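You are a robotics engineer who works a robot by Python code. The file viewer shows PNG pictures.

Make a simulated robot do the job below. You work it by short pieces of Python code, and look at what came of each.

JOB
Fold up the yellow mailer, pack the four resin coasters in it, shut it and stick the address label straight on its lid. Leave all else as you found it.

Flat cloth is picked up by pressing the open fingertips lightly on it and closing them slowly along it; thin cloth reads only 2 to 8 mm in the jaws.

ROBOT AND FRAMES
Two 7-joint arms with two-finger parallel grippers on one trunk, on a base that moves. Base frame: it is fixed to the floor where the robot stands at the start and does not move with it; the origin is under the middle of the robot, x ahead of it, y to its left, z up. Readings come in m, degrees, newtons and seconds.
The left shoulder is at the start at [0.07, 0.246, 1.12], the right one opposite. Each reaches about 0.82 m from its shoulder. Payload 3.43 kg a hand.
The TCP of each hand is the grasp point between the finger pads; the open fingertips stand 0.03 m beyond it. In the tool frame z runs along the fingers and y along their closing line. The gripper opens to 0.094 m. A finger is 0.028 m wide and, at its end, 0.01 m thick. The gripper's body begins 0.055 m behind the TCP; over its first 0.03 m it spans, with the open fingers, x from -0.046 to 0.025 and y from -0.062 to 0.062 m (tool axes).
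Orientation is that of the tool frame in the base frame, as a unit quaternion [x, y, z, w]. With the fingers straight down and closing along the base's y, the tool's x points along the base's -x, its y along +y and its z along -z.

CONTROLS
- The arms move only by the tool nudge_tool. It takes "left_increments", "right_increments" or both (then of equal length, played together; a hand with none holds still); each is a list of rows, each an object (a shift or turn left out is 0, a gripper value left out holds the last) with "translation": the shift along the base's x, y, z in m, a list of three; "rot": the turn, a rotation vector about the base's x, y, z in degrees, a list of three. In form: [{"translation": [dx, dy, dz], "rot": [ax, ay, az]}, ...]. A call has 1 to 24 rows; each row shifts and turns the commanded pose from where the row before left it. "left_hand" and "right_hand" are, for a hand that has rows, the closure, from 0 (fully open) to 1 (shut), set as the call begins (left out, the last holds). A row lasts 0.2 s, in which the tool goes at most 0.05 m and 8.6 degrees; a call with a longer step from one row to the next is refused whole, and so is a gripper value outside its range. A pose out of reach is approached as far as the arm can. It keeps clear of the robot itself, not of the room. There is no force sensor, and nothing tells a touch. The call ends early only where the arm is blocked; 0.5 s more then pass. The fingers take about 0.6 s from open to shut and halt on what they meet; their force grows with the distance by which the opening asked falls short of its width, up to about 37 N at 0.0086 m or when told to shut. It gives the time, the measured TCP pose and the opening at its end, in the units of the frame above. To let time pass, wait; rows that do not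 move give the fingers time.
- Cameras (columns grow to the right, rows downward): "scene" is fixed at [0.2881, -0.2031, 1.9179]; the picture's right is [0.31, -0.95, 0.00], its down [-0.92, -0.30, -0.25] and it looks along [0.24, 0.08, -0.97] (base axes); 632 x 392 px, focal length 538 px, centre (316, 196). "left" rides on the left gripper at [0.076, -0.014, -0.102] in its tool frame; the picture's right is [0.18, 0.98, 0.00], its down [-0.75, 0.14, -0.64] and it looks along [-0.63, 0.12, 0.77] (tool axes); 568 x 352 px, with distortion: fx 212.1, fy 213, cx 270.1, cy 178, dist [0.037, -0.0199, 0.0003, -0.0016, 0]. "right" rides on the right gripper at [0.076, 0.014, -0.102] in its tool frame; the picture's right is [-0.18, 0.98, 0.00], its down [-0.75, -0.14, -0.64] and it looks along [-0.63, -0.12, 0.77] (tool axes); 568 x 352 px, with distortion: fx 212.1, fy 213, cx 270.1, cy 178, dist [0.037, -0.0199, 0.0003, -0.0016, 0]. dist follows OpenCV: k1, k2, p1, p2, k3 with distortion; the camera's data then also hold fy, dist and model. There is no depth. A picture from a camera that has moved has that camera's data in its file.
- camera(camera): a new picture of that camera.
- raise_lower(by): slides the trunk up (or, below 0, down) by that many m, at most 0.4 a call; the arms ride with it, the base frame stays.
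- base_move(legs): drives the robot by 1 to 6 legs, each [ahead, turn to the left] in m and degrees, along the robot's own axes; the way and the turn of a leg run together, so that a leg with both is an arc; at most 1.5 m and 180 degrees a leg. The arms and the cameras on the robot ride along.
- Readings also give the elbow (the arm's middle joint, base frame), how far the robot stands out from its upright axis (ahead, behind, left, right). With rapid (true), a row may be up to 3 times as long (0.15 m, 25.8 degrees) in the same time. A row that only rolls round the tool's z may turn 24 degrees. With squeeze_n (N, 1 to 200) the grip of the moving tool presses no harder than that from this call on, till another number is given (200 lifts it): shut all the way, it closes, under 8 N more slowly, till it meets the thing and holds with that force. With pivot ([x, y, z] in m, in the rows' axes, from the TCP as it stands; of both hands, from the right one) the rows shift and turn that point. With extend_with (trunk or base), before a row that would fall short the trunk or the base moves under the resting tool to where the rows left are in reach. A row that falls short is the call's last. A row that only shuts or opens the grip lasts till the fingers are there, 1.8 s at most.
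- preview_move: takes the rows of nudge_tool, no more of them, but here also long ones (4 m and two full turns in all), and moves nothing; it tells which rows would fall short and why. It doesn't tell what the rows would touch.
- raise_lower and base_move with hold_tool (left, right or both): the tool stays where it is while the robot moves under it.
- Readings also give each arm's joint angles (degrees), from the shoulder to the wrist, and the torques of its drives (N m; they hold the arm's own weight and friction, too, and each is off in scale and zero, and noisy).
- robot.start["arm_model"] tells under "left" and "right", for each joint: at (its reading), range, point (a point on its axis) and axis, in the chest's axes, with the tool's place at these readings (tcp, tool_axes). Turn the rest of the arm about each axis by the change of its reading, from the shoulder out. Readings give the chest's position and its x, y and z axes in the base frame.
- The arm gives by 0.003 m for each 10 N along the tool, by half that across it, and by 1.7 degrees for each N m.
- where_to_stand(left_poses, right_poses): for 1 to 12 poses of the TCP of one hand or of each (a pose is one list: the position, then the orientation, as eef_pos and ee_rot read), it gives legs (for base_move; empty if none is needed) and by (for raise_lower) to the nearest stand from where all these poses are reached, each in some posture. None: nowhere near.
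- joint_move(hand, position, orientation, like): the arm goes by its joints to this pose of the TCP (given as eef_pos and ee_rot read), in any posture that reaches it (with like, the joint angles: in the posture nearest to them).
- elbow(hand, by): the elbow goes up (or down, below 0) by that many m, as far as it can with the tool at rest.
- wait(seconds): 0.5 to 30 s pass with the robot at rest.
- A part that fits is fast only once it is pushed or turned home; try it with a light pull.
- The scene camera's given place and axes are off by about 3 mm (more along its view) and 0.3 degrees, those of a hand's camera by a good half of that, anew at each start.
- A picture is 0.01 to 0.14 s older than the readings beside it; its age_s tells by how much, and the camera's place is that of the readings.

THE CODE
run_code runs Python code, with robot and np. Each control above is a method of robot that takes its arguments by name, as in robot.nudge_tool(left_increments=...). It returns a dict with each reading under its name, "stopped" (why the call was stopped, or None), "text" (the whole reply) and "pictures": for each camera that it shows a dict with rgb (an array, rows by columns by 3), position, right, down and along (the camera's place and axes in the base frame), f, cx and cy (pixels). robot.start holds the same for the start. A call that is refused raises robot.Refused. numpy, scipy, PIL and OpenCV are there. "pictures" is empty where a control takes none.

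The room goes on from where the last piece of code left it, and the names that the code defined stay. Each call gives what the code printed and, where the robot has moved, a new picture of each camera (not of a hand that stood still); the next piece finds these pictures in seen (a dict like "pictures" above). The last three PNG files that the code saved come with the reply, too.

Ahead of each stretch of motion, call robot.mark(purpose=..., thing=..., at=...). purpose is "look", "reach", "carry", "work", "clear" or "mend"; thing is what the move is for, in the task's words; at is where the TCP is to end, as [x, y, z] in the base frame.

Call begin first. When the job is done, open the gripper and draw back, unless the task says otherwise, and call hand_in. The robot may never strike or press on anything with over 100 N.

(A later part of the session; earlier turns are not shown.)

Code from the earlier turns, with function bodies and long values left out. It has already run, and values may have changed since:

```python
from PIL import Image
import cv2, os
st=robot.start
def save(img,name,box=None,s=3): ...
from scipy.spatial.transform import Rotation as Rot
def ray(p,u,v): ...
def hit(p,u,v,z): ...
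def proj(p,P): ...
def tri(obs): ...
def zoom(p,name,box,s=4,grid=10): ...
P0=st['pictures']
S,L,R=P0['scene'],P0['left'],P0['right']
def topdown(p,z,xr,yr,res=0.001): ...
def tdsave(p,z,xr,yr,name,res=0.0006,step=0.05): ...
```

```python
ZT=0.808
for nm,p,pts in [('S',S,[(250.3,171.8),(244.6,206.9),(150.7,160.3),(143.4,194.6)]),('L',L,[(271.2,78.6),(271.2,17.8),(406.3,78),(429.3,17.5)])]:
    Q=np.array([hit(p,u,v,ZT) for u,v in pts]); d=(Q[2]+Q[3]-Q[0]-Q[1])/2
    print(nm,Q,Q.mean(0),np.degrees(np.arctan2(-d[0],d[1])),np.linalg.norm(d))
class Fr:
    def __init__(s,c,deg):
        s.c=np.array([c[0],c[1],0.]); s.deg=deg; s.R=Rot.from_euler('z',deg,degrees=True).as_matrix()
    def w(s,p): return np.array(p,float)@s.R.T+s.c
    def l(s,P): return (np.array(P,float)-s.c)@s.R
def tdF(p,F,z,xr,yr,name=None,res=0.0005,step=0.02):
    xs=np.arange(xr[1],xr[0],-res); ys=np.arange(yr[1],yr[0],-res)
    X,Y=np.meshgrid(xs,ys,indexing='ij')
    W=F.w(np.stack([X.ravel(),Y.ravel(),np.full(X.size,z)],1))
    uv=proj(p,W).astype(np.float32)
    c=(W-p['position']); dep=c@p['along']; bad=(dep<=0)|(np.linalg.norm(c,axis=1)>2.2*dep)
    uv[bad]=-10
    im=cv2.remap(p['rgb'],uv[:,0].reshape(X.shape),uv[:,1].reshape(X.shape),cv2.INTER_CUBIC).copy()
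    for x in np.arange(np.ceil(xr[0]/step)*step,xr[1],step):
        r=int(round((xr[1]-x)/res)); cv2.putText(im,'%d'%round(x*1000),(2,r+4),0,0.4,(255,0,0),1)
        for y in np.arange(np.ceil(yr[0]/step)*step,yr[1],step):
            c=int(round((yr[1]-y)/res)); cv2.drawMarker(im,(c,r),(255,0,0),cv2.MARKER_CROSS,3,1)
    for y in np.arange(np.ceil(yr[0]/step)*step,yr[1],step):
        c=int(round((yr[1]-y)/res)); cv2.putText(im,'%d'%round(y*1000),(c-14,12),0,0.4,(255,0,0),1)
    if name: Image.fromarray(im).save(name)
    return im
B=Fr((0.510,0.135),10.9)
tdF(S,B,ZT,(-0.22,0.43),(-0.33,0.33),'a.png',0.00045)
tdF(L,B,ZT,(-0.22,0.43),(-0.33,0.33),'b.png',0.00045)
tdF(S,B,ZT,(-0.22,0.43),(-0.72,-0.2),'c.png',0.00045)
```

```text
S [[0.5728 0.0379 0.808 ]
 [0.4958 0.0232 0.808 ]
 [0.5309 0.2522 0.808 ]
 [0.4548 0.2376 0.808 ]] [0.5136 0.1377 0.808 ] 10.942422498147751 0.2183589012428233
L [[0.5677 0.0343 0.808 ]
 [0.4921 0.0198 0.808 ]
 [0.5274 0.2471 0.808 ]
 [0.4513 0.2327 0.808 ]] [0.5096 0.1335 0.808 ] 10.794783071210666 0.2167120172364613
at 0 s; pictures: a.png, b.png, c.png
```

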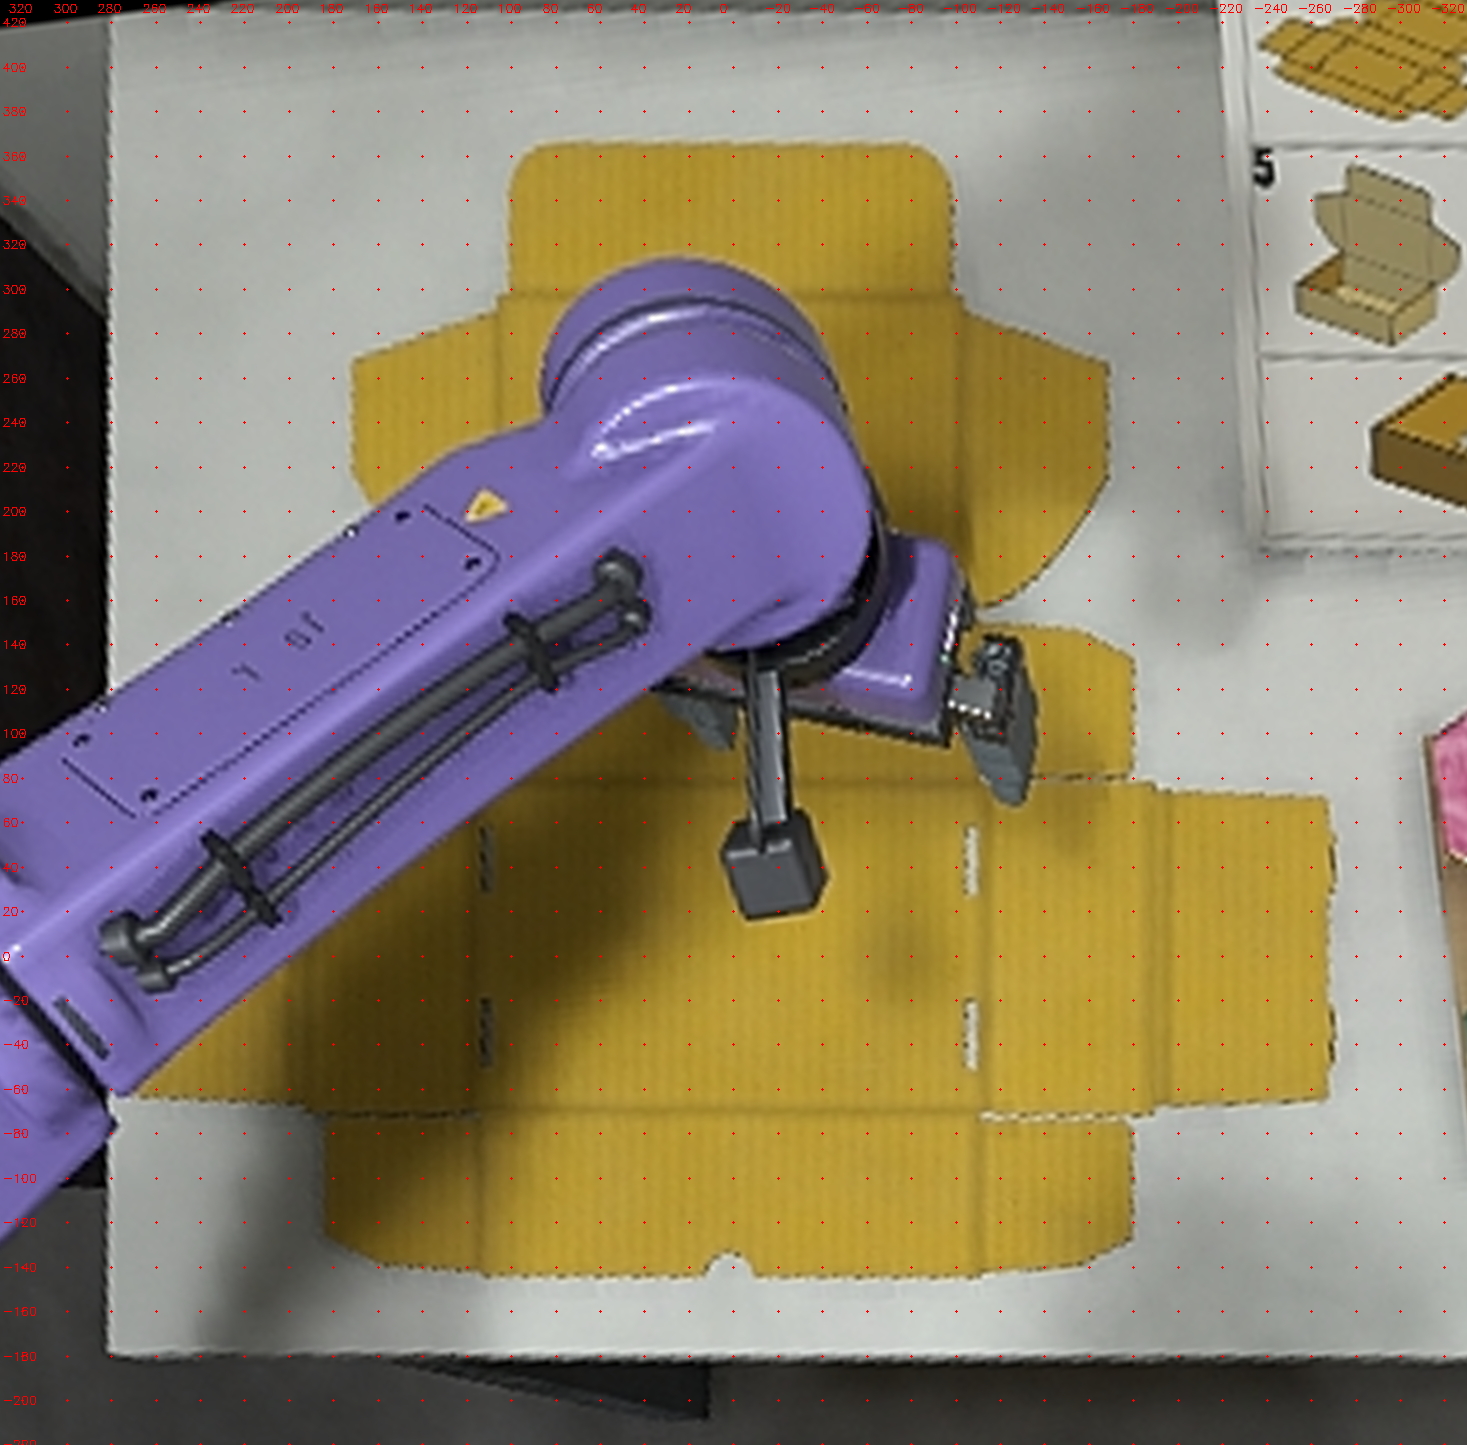

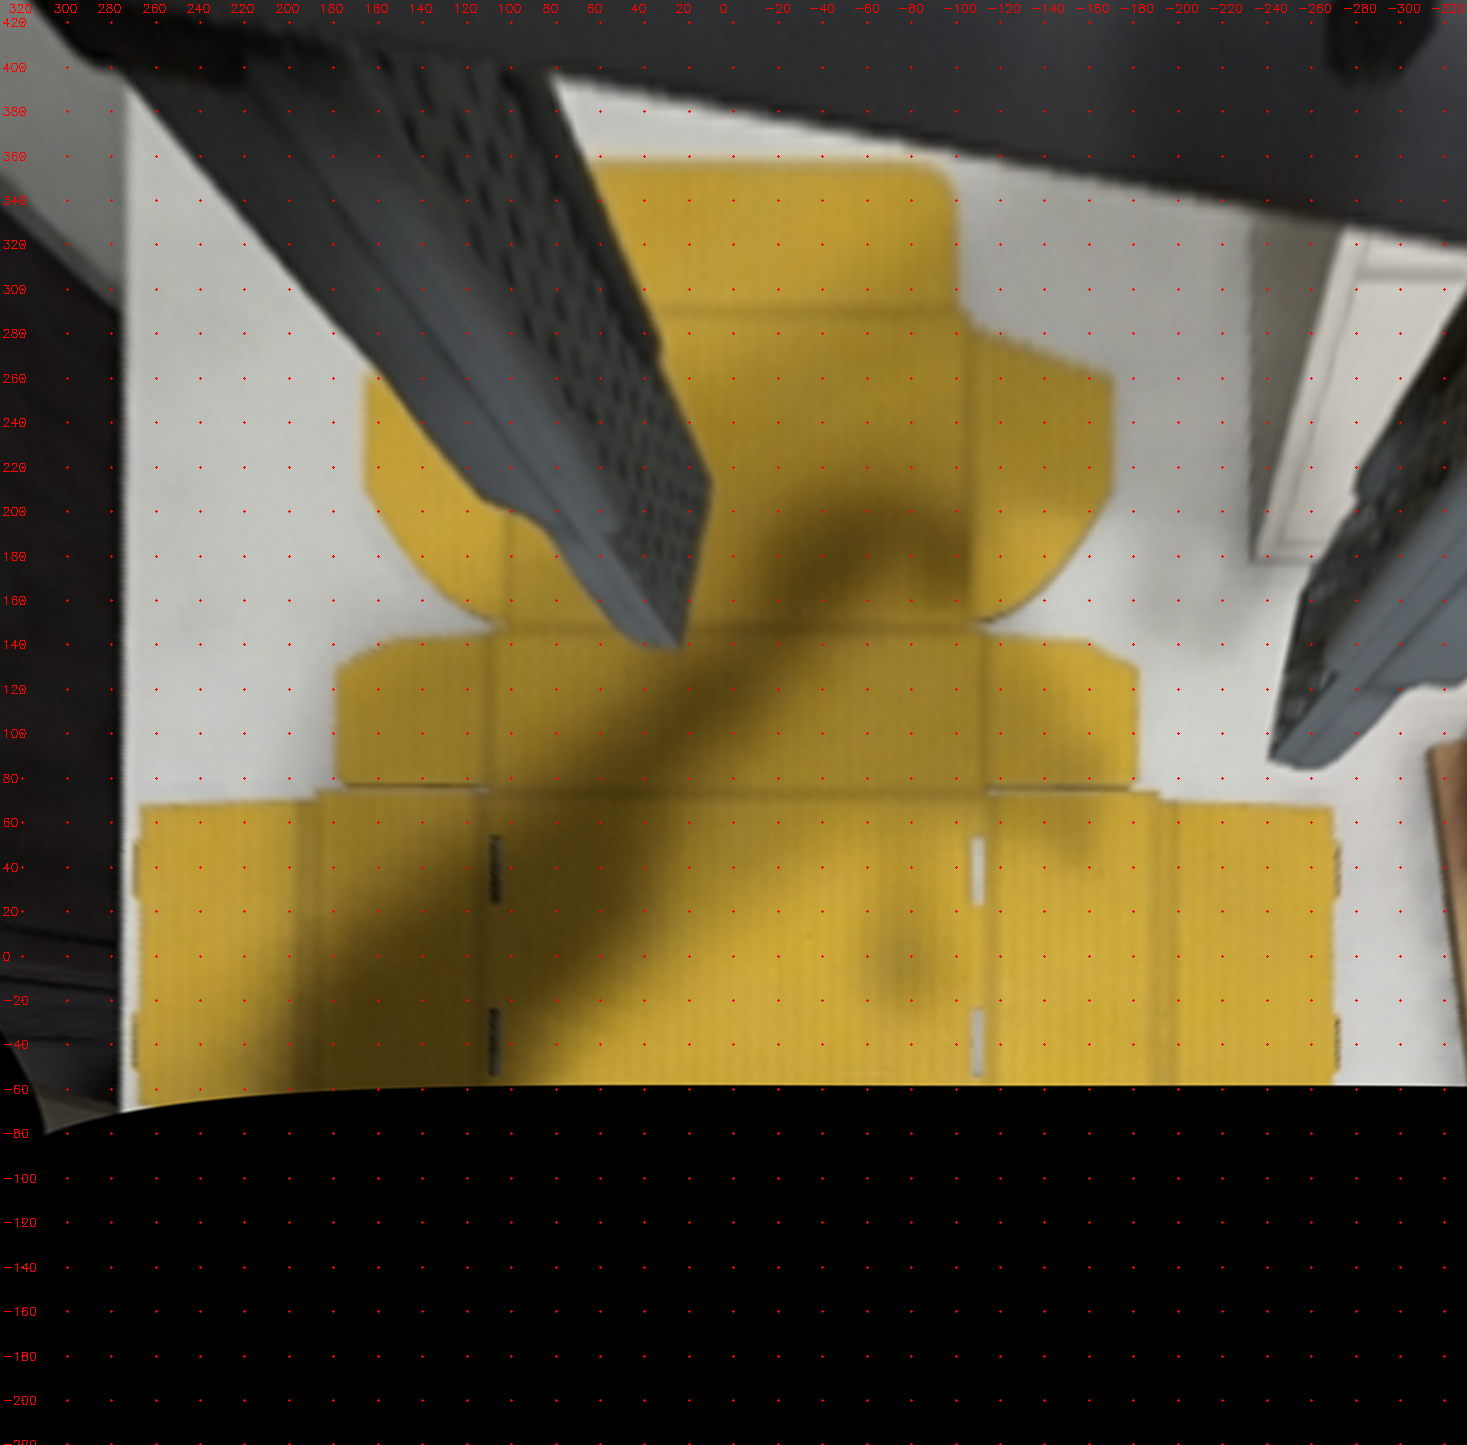

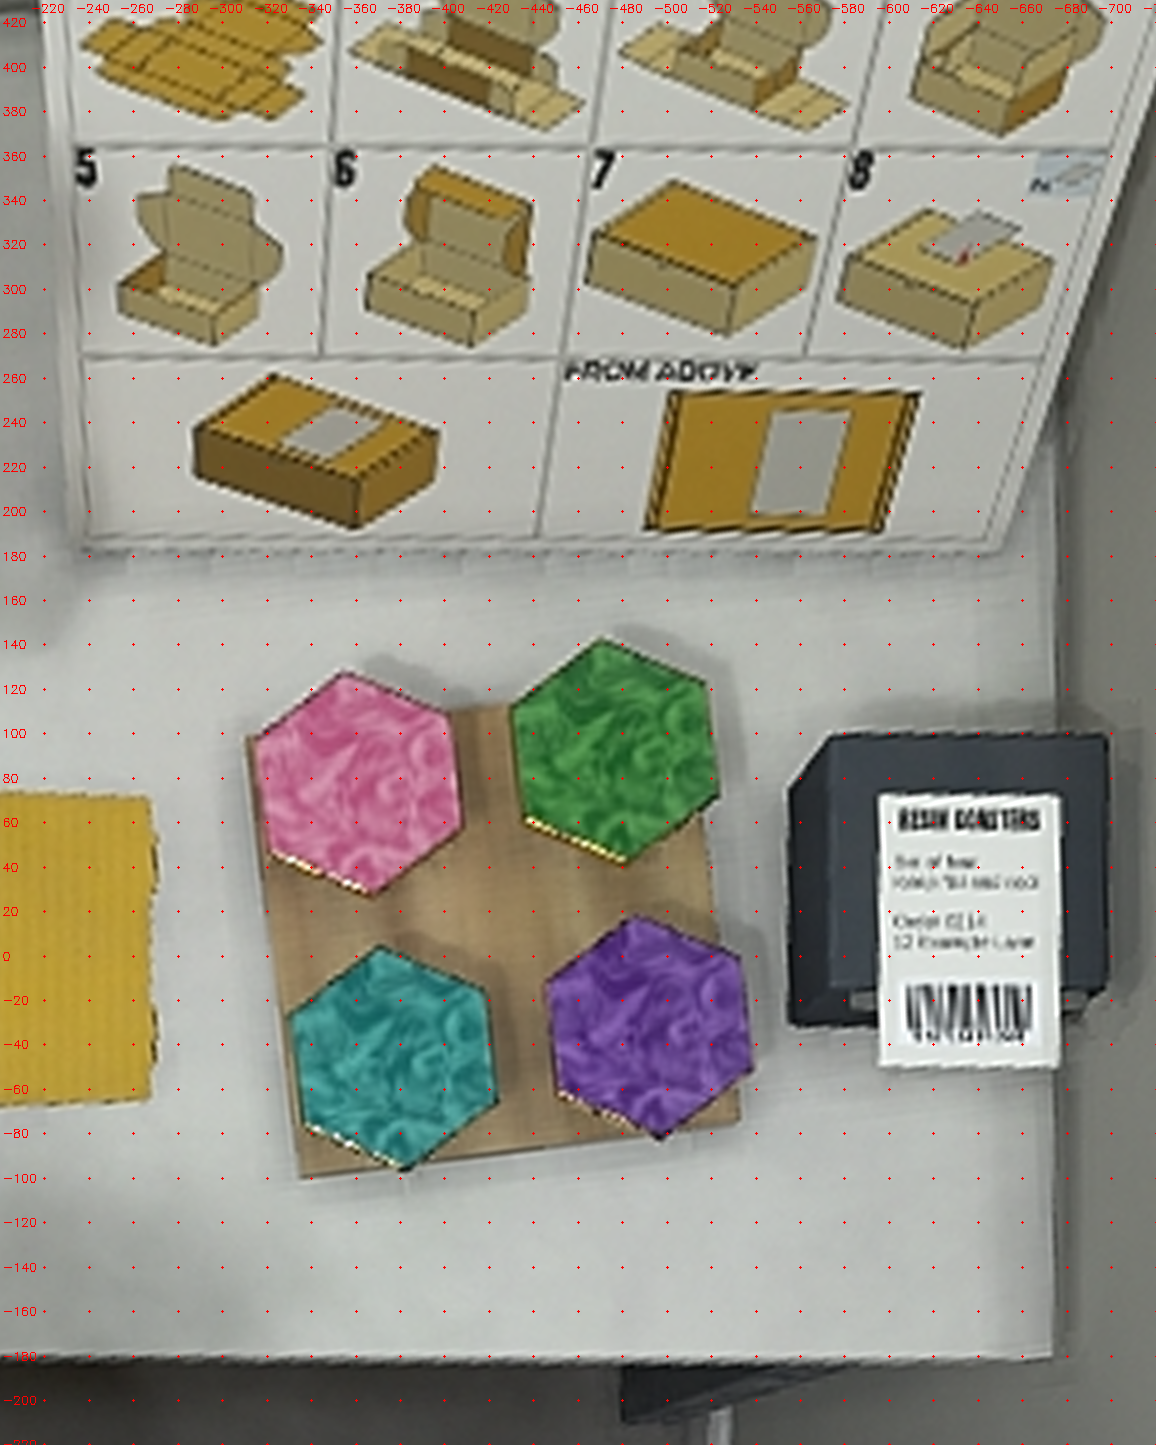

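```python
zoom(S,'a.png',(60,230,520,392),3)
zoom(L,'b.png',(120,95,230,205),10)
zoom(R,'c.png',(140,100,400,230),6)
for nm,(u,v) in dict(legL=(175,281),legL2=(177,268),legR=(415,313),legR2=(437,312)).items():
    print(nm,B.l(hit(S,u,v,0.0)),B.l(hit(S,u,v,0.75)))
for (u,v) in [(220,318),(275,335),(165,345),(150,390),(310,385)]:
    print('base',hit(S,u,v,0.25),hit(S,u,v,0.35))
for (u,v) in [(456,8),(456,18),(480,22),(470,104),(270,84),(268,168),(255,179)]:
    print('R',u,v,B.l(hit(R,u,v,0.0)),B.l(hit(R,u,v,0.78)))
```

```text
legL [-0.1518  0.2283  0.    ] [-0.2027  0.0256  0.75  ]
legL2 [-0.1058  0.2299  0.    ] [-0.1746  0.0266  0.75  ]
legR [-0.1586 -0.6223  0.    ] [-0.2068 -0.4923  0.75  ]
legR2 [-0.1458 -0.6981  0.    ] [-0.199  -0.5385  0.75  ]
base [0.2524 0.0904 0.25  ] [0.2545 0.0728 0.35  ]
base [ 0.2565 -0.084   0.25  ] [ 0.2584 -0.0912  0.35  ]
base [0.1281 0.219  0.25  ] [0.1377 0.1937 0.35  ]
base [-0.0034  0.2131  0.25  ] [0.0141 0.1882 0.35  ]
base [ 0.1538 -0.228   0.25  ] [ 0.1619 -0.2265  0.35  ]
R 456 8 [-0.1512  0.2357  0.    ] [-0.3686 -0.2531  0.78  ]
R 456 18 [-0.1109  0.2401  0.    ] [-0.3545 -0.2516  0.78  ]
R 480 22 [-0.0554  0.347   0.    ] [-0.3352 -0.2143  0.78  ]
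R 470 104 [0.3614 0.37   0.    ] [-0.1897 -0.2062  0.78  ]
R 270 84 [-0.1588 -0.6421  0.    ] [-0.3712 -0.5593  0.78  ]
R 268 168 [ 0.3585 -0.8625  0.    ] [-0.1908 -0.6362  0.78  ]
R 255 179 [ 0.4174 -0.9898  0.    ] [-0.1702 -0.6806  0.78  ]
at 0 s; pictures: a.png, b.png, c.png
```

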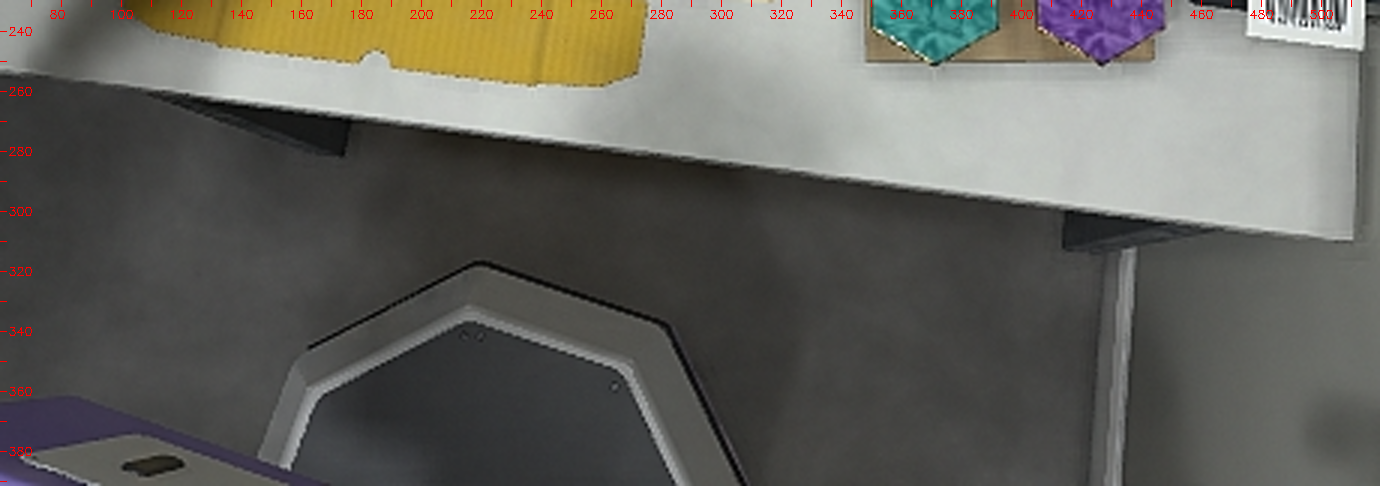

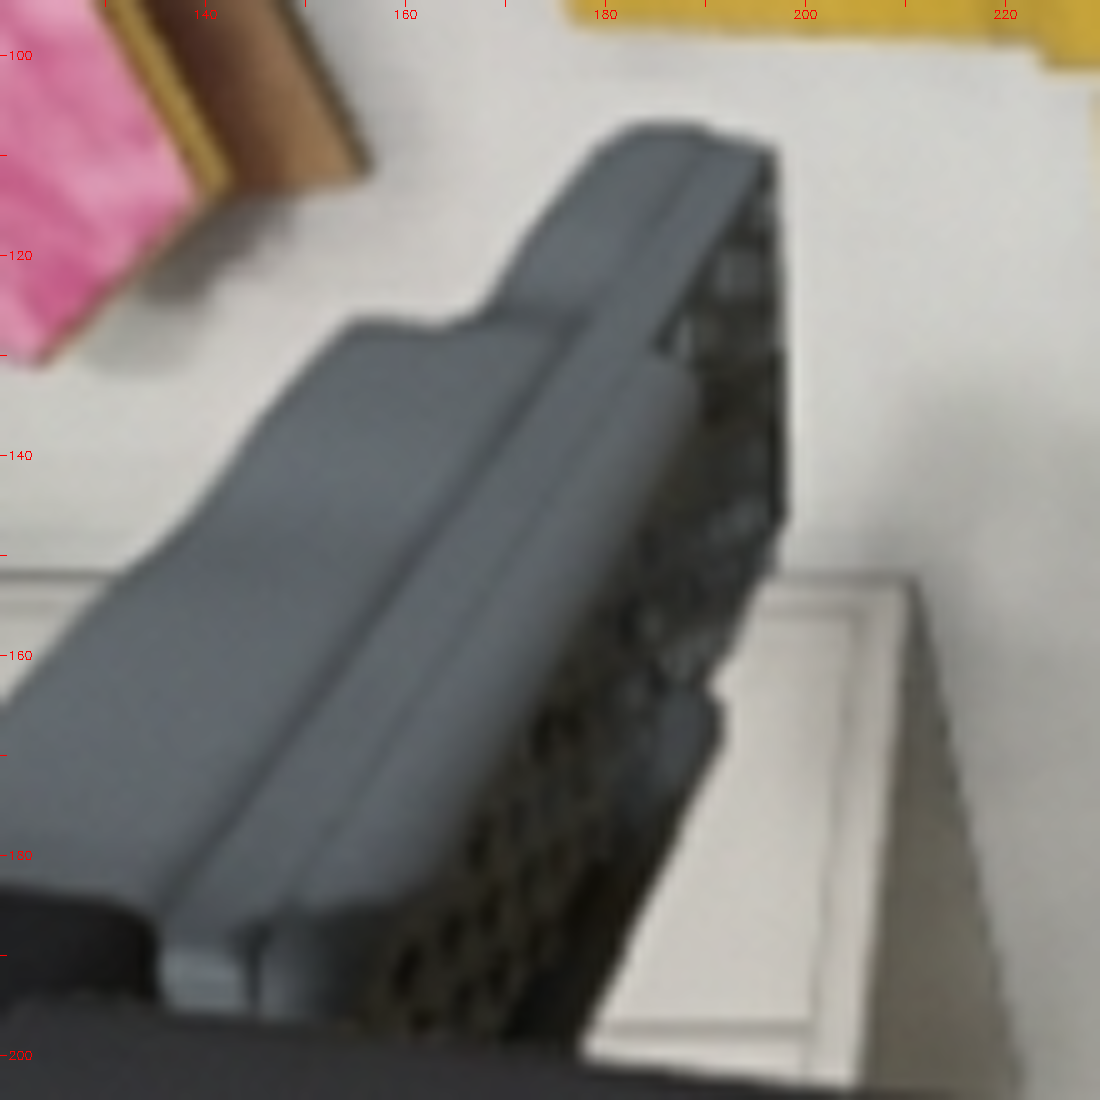

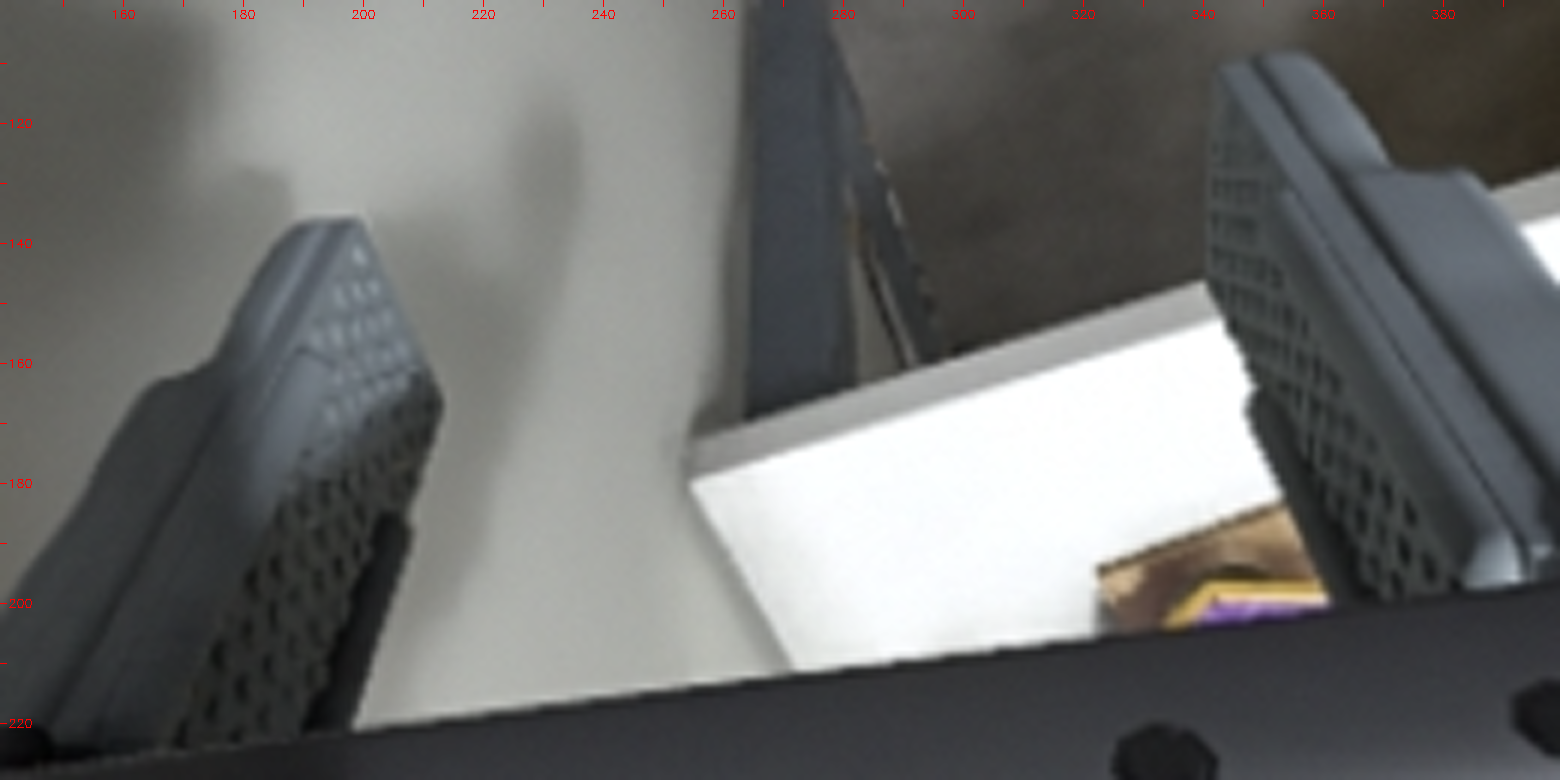

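```python
from scipy.optimize import least_squares
from scipy.spatial.transform import Slerp
AM=st['arm_model']
def fk(h,q):
    m=AM[h]; Rr=np.eye(3); t=np.zeros(3); pts=[]
    for i in range(7):
        p=np.array(m['point'][i]); a=np.array(m['axis'][i]); a=a/np.linalg.norm(a)
        pts.append(Rr@p+t)
        Ri=Rot.from_rotvec(a*np.radians(q[i]-m['at'][i])).as_matrix()
        t=t+Rr@(p-Ri@p); Rr=Rr@Ri
    return Rr@np.array(m['tcp'])+t, Rr@np.array(m['tool_axes']).T, np.array(pts)
def ik(h,p,Rm,q0,wq=0.0003):
    lo,hi=np.array(AM[h]['range']).T
    def f(q):
        a,b,_=fk(h,q)
        return np.r_[(a-p)*10,Rot.from_matrix(b@Rm.T).as_rotvec()*2,(q-q0)*wq*0.1]
    r=least_squares(f,np.clip(q0,lo+1,hi-1),bounds=(lo,hi))
    return r.x,np.linalg.norm(r.fun[:6])
R0=np.array([[-1,0,0],[0,1,0],[0,0,-1.]])
def rz(d): return Rot.from_euler('z',d,degrees=True).as_matrix()
def rx(d): return Rot.from_euler('x',d,degrees=True).as_matrix()
def ry(d): return Rot.from_euler('y',d,degrees=True).as_matrix()
def ori(yaw=0,fw=0,lf=0):
    # box-frame orientation: fingers down, yawed, then wrist leaning forward (+u) by fw and to the left (+v) by lf
    return ry(fw)@rx(-lf)@rz(yaw)@R0
def test(h,seq,stand=(-0.42,-0.046),chest=1.12,q=None):
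    q=np.array(AM[h]['at']) if q is None else q
    for nm,tip,Rm in seq:
        tcp=np.array(tip)-0.03*Rm[:,2]
        p=tcp-np.array([stand[0],stand[1],chest-0.806])
        q,e=ik(h,p,Rm,q); el=fk(h,q)[2][3]+np.array([stand[0],stand[1],chest-0.806])
        print(h,nm,np.round(q),round(e,4),el)
test('left',[('hold',(0,0.10,0),ori(0,-10)),('flap',(0,0.22,0),ori(0))])
test('right',[('mid',(-0.05,-0.35,0.15),ori(0)),('ear',(0.104,-0.134,0),ori(0)),('ear-30',(0.11,-0.111,0.035),ori(0,30)),('ear0',(0.08,-0.111,0.05),ori(0,0)),('wall',(0.03,-0.111,0.04),ori(0,-45)),('up',(-0.1,-0.06,0.1),ori(45)),('front',(-0.1,-0.06,0),ori(90)),('flap',(0,-0.22,0),ori(0))])
# fingertip position in the tool frame from the hand pictures
def tool_pt(p,h,u,v,y):
    Rt=Rot.from_quat(st[h+'_ee_rot']).as_matrix(); T=np.array(st[h+'_eef_pos'])
    o,d=ray(p,u,v); o=Rt.T@(o-T); d=Rt.T@d
    return o+d*(y-o[1])/d[1]
print(tool_pt(L,'left',196.5,109,-0.047),tool_pt(L,'left',198,146,-0.047))
print(tool_pt(R,'right',198.5,136,-0.047),tool_pt(R,'right',213,166,-0.047),tool_pt(R,'right',343,110,0.047),tool_pt(R,'right',341,146,0.047))
```

```text
left hold [144. -11.  14. 125. -17. -10.  40.] 0.0 [-0.1612  0.1388  0.5267]
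left flap [142.  12.   2. 121. -20. -26.  26.] 0.0 [-0.1503  0.2575  0.5179]
right mid [ 47.  75. 147. 130.  35. 144. 172.] 0.1218 [-0.2659 -0.5669  0.2689]
right ear [ 45.  16. 134.  88. -11. 141. 172.] 0.0 [-0.1335 -0.3537  0.1299]
right ear-30 [ 70.   2. 119.  42.   3. 160. 148.] 0.0 [-0.0726 -0.2758  0.2281]
right ear0 [ 51.  17. 131.  94. -13. 152. 171.] 0.0 [-0.1185 -0.3533  0.1488]
right wall [-10.  -3. 144. 132. -62. 102. 172.] 0.0 [-0.376  -0.2574  0.0264]
right up [ -17.  -23.  133.  136. -114.  164.   75.] 0.6693 [-0.404  -0.1591  0.061 ]
right front [ -15.  -23.  142.  125. -107.  164.   32.] 0.1495 [-0.3947 -0.1625  0.0574]
right flap [ 24.  33. 147. 119. -23. 156. 160.] 0.0 [-0.2253 -0.4342  0.093 ]
[ 0.0207 -0.047   0.015 ] [-0.0044 -0.047   0.0152]
[ 0.0135 -0.047   0.0304] [-0.0139 -0.047   0.0316] [0.0218 0.047  0.0129] [-0.0029  0.047   0.0147]
at 0 s; pictures: none, as the robot has not moved
```

```python
rng=np.random.default_rng(0)
STAND=np.array([-0.42,-0.046,1.12-0.806])
def sols(h,tip,Rm,n=60,stand=STAND):
    lo,hi=np.array(AM[h]['range']).T; out=[]
    p=np.array(tip)-0.03*Rm[:,2]-stand
    for i in range(n):
        q,e=ik(h,p,Rm,rng.uniform(lo,hi),wq=0.00003)
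        if e<2e-3: out.append((min(np.min(q-lo),np.min(hi-q)),q,fk(h,q)[2][3]+stand))
    return sorted(out,key=lambda a:-a[0])
for nm,tip,Rm in [('ear',(0.104,-0.134,0),ori(0)),('wall',(0.03,-0.111,0.04),ori(0,-45)),('front',(-0.1,-0.06,0),ori(90))]:
    print(nm)
    for m,q,el in sols('right',tip,Rm,50)[:14]: print('  ',round(m),np.round(q),el)
print('left')
for m,q,el in sols('left',(0,0.1,0),ori(0,-10),50)[:14]: print('  ',round(m),np.round(q),el)
```

```text
ear
   52 [ 80.  29.  88.  88. -68. -99.  91.] [-0.0867 -0.4064  0.267 ]
   52 [ 85.  29.  82.  88. -66. -94.  89.] [-0.0833 -0.4048  0.286 ]
   51 [ 88.  28.  77.  88. -64. -91.  88.] [-0.0814 -0.4027  0.299 ]
   48 [ 97.  25.  66.  88. -59. -82.  84.] [-0.0775 -0.3915  0.3362]
   41 [  65.   27.  106.   88.  -74. -115.   95.] [-0.1009 -0.3999  0.2095]
   40 [111.  17.  46.  88. -46. -66.  74.] [-0.078  -0.3542  0.3966]
   37 [113.  14.  43.  88. -43. -63.  71.] [-0.0793 -0.3443  0.407 ]
   36 [114.  13.  41.  88. -41. -61.  70.] [-0.0801 -0.3389  0.4121]
   34 [  61.   26.  113.   88.  -76. -120.   96.] [-0.1068 -0.3939  0.1911]
   31 [118.   8.  35.  88. -34. -56.  64.] [-0.0842 -0.317   0.4295]
   30 [ 110.   18.   49.   88.   95.   67. -142.] [-0.0774 -0.3597  0.39  ]
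   29 [  97.   26.   66.   88.   73.   82. -143.] [-0.0777 -0.3926  0.3335]
   28 [120.   5.  31.  88. -29. -53.  60.] [-0.0871 -0.3036  0.438 ]
   28 [120.   5.  31.  88. -28. -53.  60.] [-0.0875 -0.3015  0.4392]
wall
   12 [  32.   32.  116.  132. -138. -120.  110.] [-0.2031 -0.4235  0.1001]
   12 [  75.   37.   79.  132. -121. -110.  136.] [-0.1106 -0.4426  0.2461]
   12 [ 104.   26.   56.  132. -116.  -94.  148.] [-0.084  -0.3994  0.3625]
   12 [  65.   38.   88.  132.  -19.  114. -125.] [-0.128  -0.4466  0.2071]
   12 [  83.   35.   73.  132.   -8.  107. -109.] [-0.1011 -0.4369  0.2728]
   12 [  87.   34.   69.  132.   -5.  105. -106.] [-0.0964 -0.4323  0.2885]
   12 [  89.   33.   67.  132.   -3.  104. -103.] [-0.0938 -0.429   0.2984]
   12 [ 97.  30.  61. 132.   3.  99. -95.] [-0.0872 -0.4155  0.3317]
   12 [102.  28.  57. 132.   6.  96. -91.] [-0.0847 -0.4051  0.3523]
   12 [103.  27.  56. 132.   7.  95. -89.] [-0.0842 -0.4015  0.3588]
   12 [115.  18.  47. 132.  16.  85. -75.] [-0.0865 -0.361   0.4162]
   12 [118.  15.  45. 132.  19.  82. -71.] [-0.0892 -0.3487  0.4299]
   12 [123.  10.  42. 132.  22.  77. -64.] [-0.0964 -0.3249  0.4527]
   12 [126.   8.  41. 132.  24.  74. -60.] [-0.1014 -0.3112  0.464 ]
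front
   21 [  48.   24.  107.  123.  -72. -137.   49.] [-0.1385 -0.383   0.1363]
   21 [  51.   25.  105.  123.  -73. -133.   48.] [-0.1311 -0.3864  0.1474]
   21 [  69.   27.   90.  123.  -74. -112.   42.] [-0.0956 -0.3958  0.2184]
   21 [  72.   27.   88.  123.  -74. -109.   41.] [-0.0915 -0.3956  0.23  ]
   21 [  73.   27.   87.  123.  -74. -109.   41.] [-0.0904 -0.3955  0.2333]
   21 [  80.   26.   82.  123.  -73. -101.   39.] [-0.0823 -0.3928  0.2613]
   21 [  81.   26.   81.  123.  -73. -101.   39.] [-0.0814 -0.3923  0.2649]
   21 [ 85.  25.  77. 123. -73. -96.  38.] [-0.0772 -0.3887  0.2851]
   21 [ 90.  24.  73. 123. -72. -90.  37.] [-0.074  -0.3836  0.3061]
   21 [ 94.  23.  70. 123. -72. -86.  35.] [-0.0724 -0.3785  0.3229]
   21 [101.  20.  65. 123. -71. -79.  33.] [-0.0717 -0.3664  0.3545]
   21 [105.  18.  61. 123. -69. -73.  31.] [-0.0731 -0.3562  0.376 ]
   21 [ 47.  24. 108. 123.   3. 138. 125.] [-0.1403 -0.382   0.1336]
   19 [ 42.  22. 112. 123.  -7. 145. 116.] [-0.1546 -0.3743  0.1149]
left
   19 [  77.   52.   86.  125.   36.   96. -133.] [-0.1547  0.4109  0.2661]
   19 [  93.   50.   69.  125.   46.   85. -125.] [-0.1421  0.4042  0.3135]
   19 [  98.   49.   64.  125.   49.   82. -123.] [-0.1384  0.3997  0.3298]
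   19 [ 73.  52.  89. 125. -86. -99. 105.] [-0.1578  0.4113  0.256 ]
   19 [  65.   52.   98.  125.  -86. -104.  105.] [-0.1658  0.4102  0.2314]
   19 [  60.   51.  103.  125.  -87. -108.  106.] [-0.1709  0.4084  0.2171]
   19 [ 90.  51.  73. 125. -85. -88. 104.] [-0.1445  0.4064  0.3037]
   19 [  41.   46.  122.  125.  -87. -122.  106.] [-0.1943  0.3917  0.1593]
   19 [ 118.   37.   43.  125.   65.   62. -112.] [-0.1263  0.3602  0.4097]
   19 [109.  44.  53. 125. -83. -72. 103.] [-0.1311  0.384   0.3699]
   19 [112.  42.  50. 125. -83. -69. 102.] [-0.1295  0.3783  0.3809]
   19 [ 122.   34.   40.  125.   68.   58. -110.] [-0.1253  0.3483  0.4252]
   19 [132.  20.  28. 125. -77. -40.  96.] [-0.1276  0.2878  0.4803]
   19 [ 126.   29.   35.  125.   73.   51. -107.] [-0.1249  0.3275  0.4478]
at 0 s; pictures: none, as the robot has not moved
```

```python
STAND=np.array([-0.435,-0.045,1.12-0.806])
q0=np.array(AM['right']['at'])
for tip,Rm,ql in [((0.0,-0.22,0.2),ori(0),[90,35,75,100,-64,-90,88]),((0.0,-0.22,0.2),ori(180),[90,35,75,100,64,90,37])]:
    q1,e=ik('right',np.array(tip)-0.03*Rm[:,2]-STAND,Rm,np.array(ql,float))
    print(np.round(q1),e)
    for s in np.linspace(0,1,11):
        p,Rr,pts=fk('right',q0+(q1-q0)*s)
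        print(round(s,1),p+STAND,Rr[:,2],'wrist',pts[5]+STAND,'el',pts[3]+STAND)
```

```text
[ 117.   52.   78.  115.  -35. -112.   98.] 1.6095697045563783e-06
0.0 [-0.2282 -0.5226  0.2895] [ 0.0002 -0.0002 -1.    ] wrist [-0.2283 -0.5226  0.4795] el [-0.5303 -0.5299  0.3329]
0.1 [-0.1419 -0.5843  0.2997] [ 0.2805 -0.3502 -0.8937] wrist [-0.1953 -0.5178  0.4695] el [-0.4961 -0.5507  0.3241]
0.2 [-0.0476 -0.6057  0.3466] [ 0.598  -0.5274 -0.6035] wrist [-0.1613 -0.5055  0.4612] el [-0.4592 -0.5664  0.3187]
0.3 [ 0.0352 -0.5741  0.4136] [ 0.8588 -0.4642 -0.2169] wrist [-0.128  -0.4859  0.4548] el [-0.4204 -0.5768  0.3171]
0.4 [ 0.0888 -0.4913  0.4761] [ 0.9763 -0.1671  0.1375] wrist [-0.0967 -0.4596  0.45  ] el [-0.3809 -0.5816  0.3193]
0.5 [ 0.1031 -0.3756  0.5087] [0.9042 0.2723 0.3292] wrist [-0.0687 -0.4273  0.4462] el [-0.3417 -0.5809  0.3253]
0.6 [ 0.0806 -0.2575  0.495 ] [0.6608 0.6985 0.2745] wrist [-0.0449 -0.3902  0.4429] el [-0.3038 -0.5748  0.335 ]
0.7 [ 0.0371 -0.1704  0.4352] [ 0.3325  0.9429 -0.0216] wrist [-0.0261 -0.3495  0.4393] el [-0.2682 -0.5634  0.3478]
0.8 [-0.0036 -0.1375  0.3487] [ 0.0464  0.8903 -0.4529] wrist [-0.0125 -0.3066  0.4347] el [-0.2358 -0.5471  0.3633]
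0.9 [-0.0193 -0.1612  0.2688] [-0.0812  0.5358 -0.8404] wrist [-0.0039 -0.263   0.4285] el [-0.2071 -0.5261  0.381 ]
1.0 [ 0.   -0.22  0.23] [ 0.  0. -1.] wrist [-0.0001 -0.22    0.42  ] el [-0.1828 -0.501   0.4   ]
[114.  52.  81. 115.  70. 114.  25.] 1.0345143181027943e-06
0.0 [-0.2282 -0.5226  0.2895] [ 0.0002 -0.0002 -1.    ] wrist [-0.2283 -0.5226  0.4795] el [-0.5303 -0.5299  0.3329]
0.1 [-0.1916 -0.5094  0.2802] [ 0.0193  0.0421 -0.9989] wrist [-0.1953 -0.5175  0.47  ] el [-0.4963 -0.5506  0.3248]
0.2 [-0.156  -0.4904  0.2728] [ 0.0293  0.0775 -0.9966] wrist [-0.1616 -0.5052  0.4621] el [-0.4595 -0.5663  0.3198]
0.3 [-0.1224 -0.4659  0.267 ] [ 0.0317  0.1046 -0.994 ] wrist [-0.1284 -0.4859  0.4558] el [-0.4209 -0.5766  0.3182]
0.4 [-0.0919 -0.4367  0.2624] [ 0.0281  0.122  -0.9921] wrist [-0.0973 -0.4599  0.4509] el [-0.3816 -0.5816  0.3201]
0.5 [-0.0654 -0.4036  0.2586] [ 0.0206  0.1288 -0.9915] wrist [-0.0693 -0.4281  0.4469] el [-0.3424 -0.581   0.3254]
0.6 [-0.0433 -0.3677  0.2548] [ 0.0114  0.1246 -0.9921] wrist [-0.0454 -0.3914  0.4433] el [-0.3044 -0.575   0.3339]
0.7 [-0.0259 -0.3302  0.2506] [ 0.0026  0.1091 -0.994 ] wrist [-0.0263 -0.351   0.4395] el [-0.2684 -0.5638  0.3454]
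0.8 [-0.0132 -0.2923  0.2454] [-0.0035  0.0826 -0.9966] wrist [-0.0124 -0.308   0.4347] el [-0.2353 -0.5476  0.3594]
0.9 [-0.0048 -0.2552  0.2386] [-0.005   0.0459 -0.9989] wrist [-0.0037 -0.2639  0.4284] el [-0.2058 -0.5268  0.3753]
1.0 [ 0.   -0.22  0.23] [ 0.  0. -1.] wrist [ 0.0001 -0.22    0.42  ] el [-0.1804 -0.5018  0.3926]
at 0 s; pictures: none, as the robot has not moved
```

```python
robot.mark(purpose='reach',thing='yellow mailer',at=[0.62,0.14,1.07])
r=robot.base_move(legs=[[0.092,10.7]])
print(r['text'])
last=r
```

```text
t: 2.0
left_eef_pos: [0.6243, 0.1382, 1.0705]
left_ee_rot: [-0.093, 0.996, 0.0, -0.001]
left_opening: 0.0938
left_joint angles: [141.0, -4.6, 33.0, 71.1, 8.0, -87.6, 59.8]
left_joint torques: [14.72, 4.27, 3.06, -7.31, -0.09, -0.28, -0.07]
left_elbow: [0.3204, 0.2608, 1.3291]
right_eef_pos: [0.382, -0.4232, 1.0947]
right_ee_rot: [-0.093, 0.996, 0.0, 0.0]
right_opening: 0.094
right_joint angles: [89.2, 129.5, 123.6, 131.0, 50.8, 151.1, 124.0]
right_joint torques: [-0.9, 0.24, 6.57, -2.54, -0.02, 0.05, 0.06]
right_elbow: [0.0871, -0.4882, 1.1376]
trunk travel left (down, up): [-0.7, 0.14]
robot x, y, heading: [0.0895, 0.0077, 10.7]
stands out: [0.607, 0.272, 0.309, 0.558]
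chest position: [0.0917, 0.0074, 1.1198]
chest axes: [[0.983, 0.1835, -0.0006], [-0.1835, 0.983, 0.0002], [0.0006, -0.0001, 1.0]]
at 2 s; pictures: scene, right, left
```

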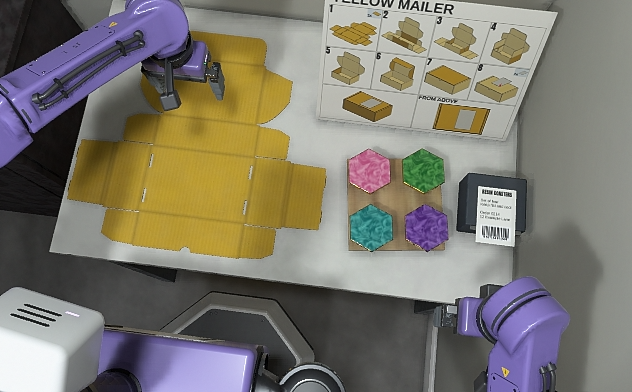

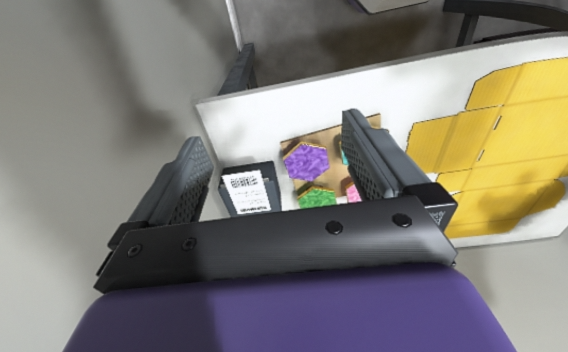

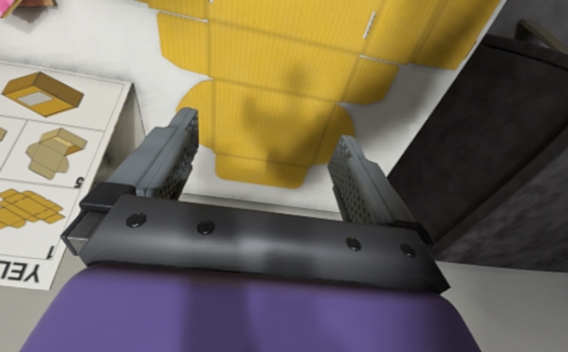

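```python
from scipy.interpolate import PchipInterpolator
B=Fr((0.5105,0.1345),10.85); Z0=0.804   # box frame, table height guess
def meas(h,r=None):
    r=r or last
    return np.array(r[h+'_eef_pos']),Rot.from_quat(r[h+'_ee_rot']).as_matrix()
CMD={h:meas(h) for h in ('left','right')}
def W(tip,Rm,F=None):
    F=F or B
    Rw=F.R@Rm
    return F.w(np.array(tip,float))+[0,0,Z0]-0.03*Rw[:,2],Rw
def loc(pR,F=None):
    F=F or B
    p,Rw=pR
    return F.l(p+0.03*Rw[:,2])-[0,0,Z0],F.R.T@Rw
def dense(start,wps,v,w,smooth=True):
    ps=[start[0]]+[a[0] for a in wps]; Rs=Rot.from_matrix([start[1]]+[a[1] for a in wps])
    ds=[max(np.linalg.norm(ps[i+1]-ps[i])/v,np.degrees((Rs[i+1]*Rs[i].inv()).magnitude())/w,1e-4) for i in range(len(wps))]
    s=np.r_[0,np.cumsum(ds)]
    if smooth and len(wps)>1: fp=PchipInterpolator(s,np.array(ps))
    else: fp=lambda t:np.stack([np.interp(t,s,np.array(ps)[:,k]) for k in range(3)],-1)
    return s[-1],fp,Slerp(s,Rs)
def timing(N,ease):
    vel=np.ones(N)
    if ease and N>=4: vel[0]=0.55; vel[-1]=0.4
    if ease and N>=7: vel[-2]=0.8
    return np.minimum(np.r_[0,np.cumsum(vel)]/vel.sum(),1.0)
def plan(paths,v=0.04,w=7.5,ease=True,smooth=True,n=None):
    D={h:dense(CMD[h],wp,v,w,smooth) for h,wp in paths.items()}
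    N=n or max(1,int(np.ceil(max(d[0] for d in D.values())+(1.0 if ease and max(d[0] for d in D.values())>2.5 else 0))))
    while True:
        t=timing(N,ease); rows={}; poses={}; ok=True
        for h,(T,fp,fr) in D.items():
            tt=np.clip(t*T,0,T); P=fp(tt); Q=fr(tt)
            dP=np.diff(P,axis=0); dR=np.degrees((Q[1:]*Q[:-1].inv()).as_rotvec())
            if np.linalg.norm(dP,axis=1).max()>0.0495 or np.linalg.norm(dR,axis=1).max()>8.5: ok=False
            rows[h]=[{'translation':[float(x) for x in a],'rot':[float(x) for x in b]} for a,b in zip(dP,dR)]
            poses[h]=[(P[i+1],Q[i+1].as_matrix()) for i in range(N)]
        if ok: return rows,poses,N
        N+=1
def report(r,hs=('left','right')):
    for h in hs:
        m=meas(h,r); tip,Rm=loc(m); ct,cR=loc(CMD[h])
        e=np.degrees(Rot.from_matrix(Rm@cR.T).as_rotvec())
        print(h,'tip',np.round(tip*1000,1),'meas-cmd',np.round((tip-ct)*1000,1),'rot',np.round(e,1),'open',r[h+'_opening'],'q',np.round(r[h+'_joint angles']),'tq',r[h+'_joint torques'])
    if r['stopped']: print('STOPPED',r['stopped'])
def go(left=None,right=None,lh=None,rh=None,v=0.04,w=7.5,ease=True,smooth=True,n=None,preview=False,quiet=False,F=None,**kw):
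    global last
    paths={h:[W(a,b,F) for a,b in wp] for h,wp in (('left',left),('right',right)) if wp is not None}
    rows,poses,N=plan(paths,v,w,ease,smooth,n)
    if preview:
        r=robot.preview_move(**{h+'_increments':rows[h][:24] for h in rows}); print(N,'rows;',r['text']); return r
    chunks=np.array_split(np.arange(N),int(np.ceil(N/24)))
    for c in chunks:
        a={h+'_increments':[rows[h][i] for i in c] for h in rows}
        if lh is not None: a['left_hand']=float(lh)
        if rh is not None: a['right_hand']=float(rh)
        r=robot.nudge_tool(**a,**kw); last=r
        for h in rows: CMD[h]=poses[h][c[-1]]
        if r['stopped']: print(r['text']); break
    if not quiet or r['stopped']: report(r,list(rows))
    return r
def mark(purpose,thing,tip,Rm):
    robot.mark(purpose=purpose,thing=thing,at=[float(x) for x in np.round(W(tip,Rm)[0],4)])
P1=dict(seen)
HOLD=ori(0,-10)
go(left=[((0.0,0.10,0.025),HOLD)],preview=True)
mark('reach','yellow mailer',(0.0,0.10,0.0),HOLD)
r=go(left=[((0.0,0.10,0.025),HOLD)])
print(r['text'])
```

```text
8 rows; every row is in reach
left tip [ 2.7 98.4 24. ] meas-cmd [ 2.7 -1.6 -1. ] rot [-0.  -0.1 -0.3] open 0.0938 q [146.  -6.  16. 123. -25. -17.  48.] tq [11.88, 2.18, 1.07, -3.82, -0.02, -0.2, -0.06]
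t: 4.1
left_eef_pos: [0.4894, 0.2307, 0.8575]
left_ee_rot: [-0.092, 0.992, 0.008, 0.088]
left_opening: 0.0938
left_joint angles: [145.8, -5.5, 15.7, 123.2, -25.2, -16.8, 47.9]
left_joint torques: [11.88, 2.18, 1.07, -3.82, -0.02, -0.2, -0.06]
left_elbow: [0.3067, 0.2633, 1.343]
right_eef_pos: [0.3819, -0.4234, 1.0949]
right_ee_rot: [-0.093, 0.996, 0.0, 0.0]
right_opening: 0.094
right_joint angles: [89.1, 129.5, 123.8, 130.9, 50.8, 151.2, 123.9]
right_joint torques: [-0.61, 0.18, 6.52, -2.62, 0.01, 0.02, 0.06]
right_elbow: [0.0893, -0.4898, 1.1365]
left joints allow a turn about the tool's z of: [270.0, -90.0]
trunk travel left (down, up): [-0.7, 0.14]
robot x, y, heading: [0.0895, 0.0077, 10.7]
stands out: [0.467, 0.272, 0.309, 0.558]
chest position: [0.0906, 0.0087, 1.1196]
chest axes: [[0.983, 0.1837, -0.0001], [-0.1837, 0.983, 0.0002], [0.0001, -0.0002, 1.0]]
at 4 s; pictures: scene, left
```

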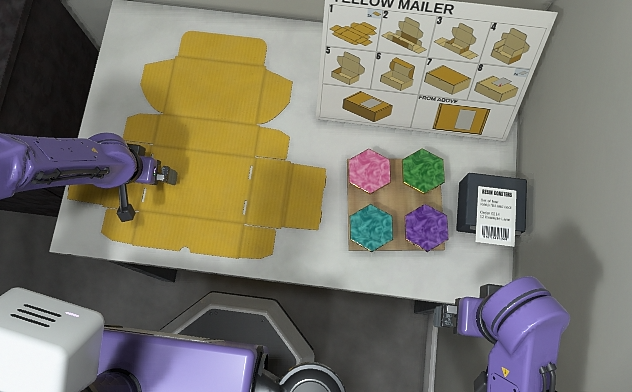

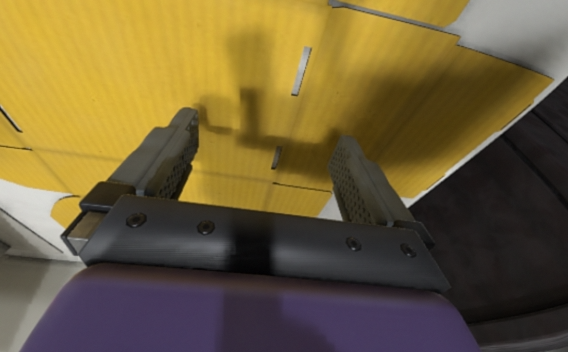

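```python
P2=dict(seen)
zoom(P2['left'],'a.png',(250,0,568,200),5)
tdF(P2['left'],B,0.806,(-0.12,0.2),(-0.13,0.3),'b.png',0.0003,0.01)
tdF(P1['scene'],B,0.806,(-0.2,0.2),(-0.3,0.3),'c.png',0.0004,0.01)
print({k:v for k,v in P2['left'].items() if k!='rgb'})
```

```text
{'position': array([0.4007, 0.1994, 0.9448]), 'right': array([-0.3593,  0.9327, -0.0317]), 'down': array([0.5915, 0.2538, 0.7653]), 'along': array([ 0.7218,  0.2562, -0.643 ]), 'f': 212.1, 'cx': 270.1, 'cy': 178.0, 'fy': 213.0, 'dist': array([ 0.037 , -0.0199,  0.0003, -0.0016,  0.    ]), 'model': 'radial', 'age_s': 0.025}
at 4 s; pictures: a.png, b.png, c.png
```

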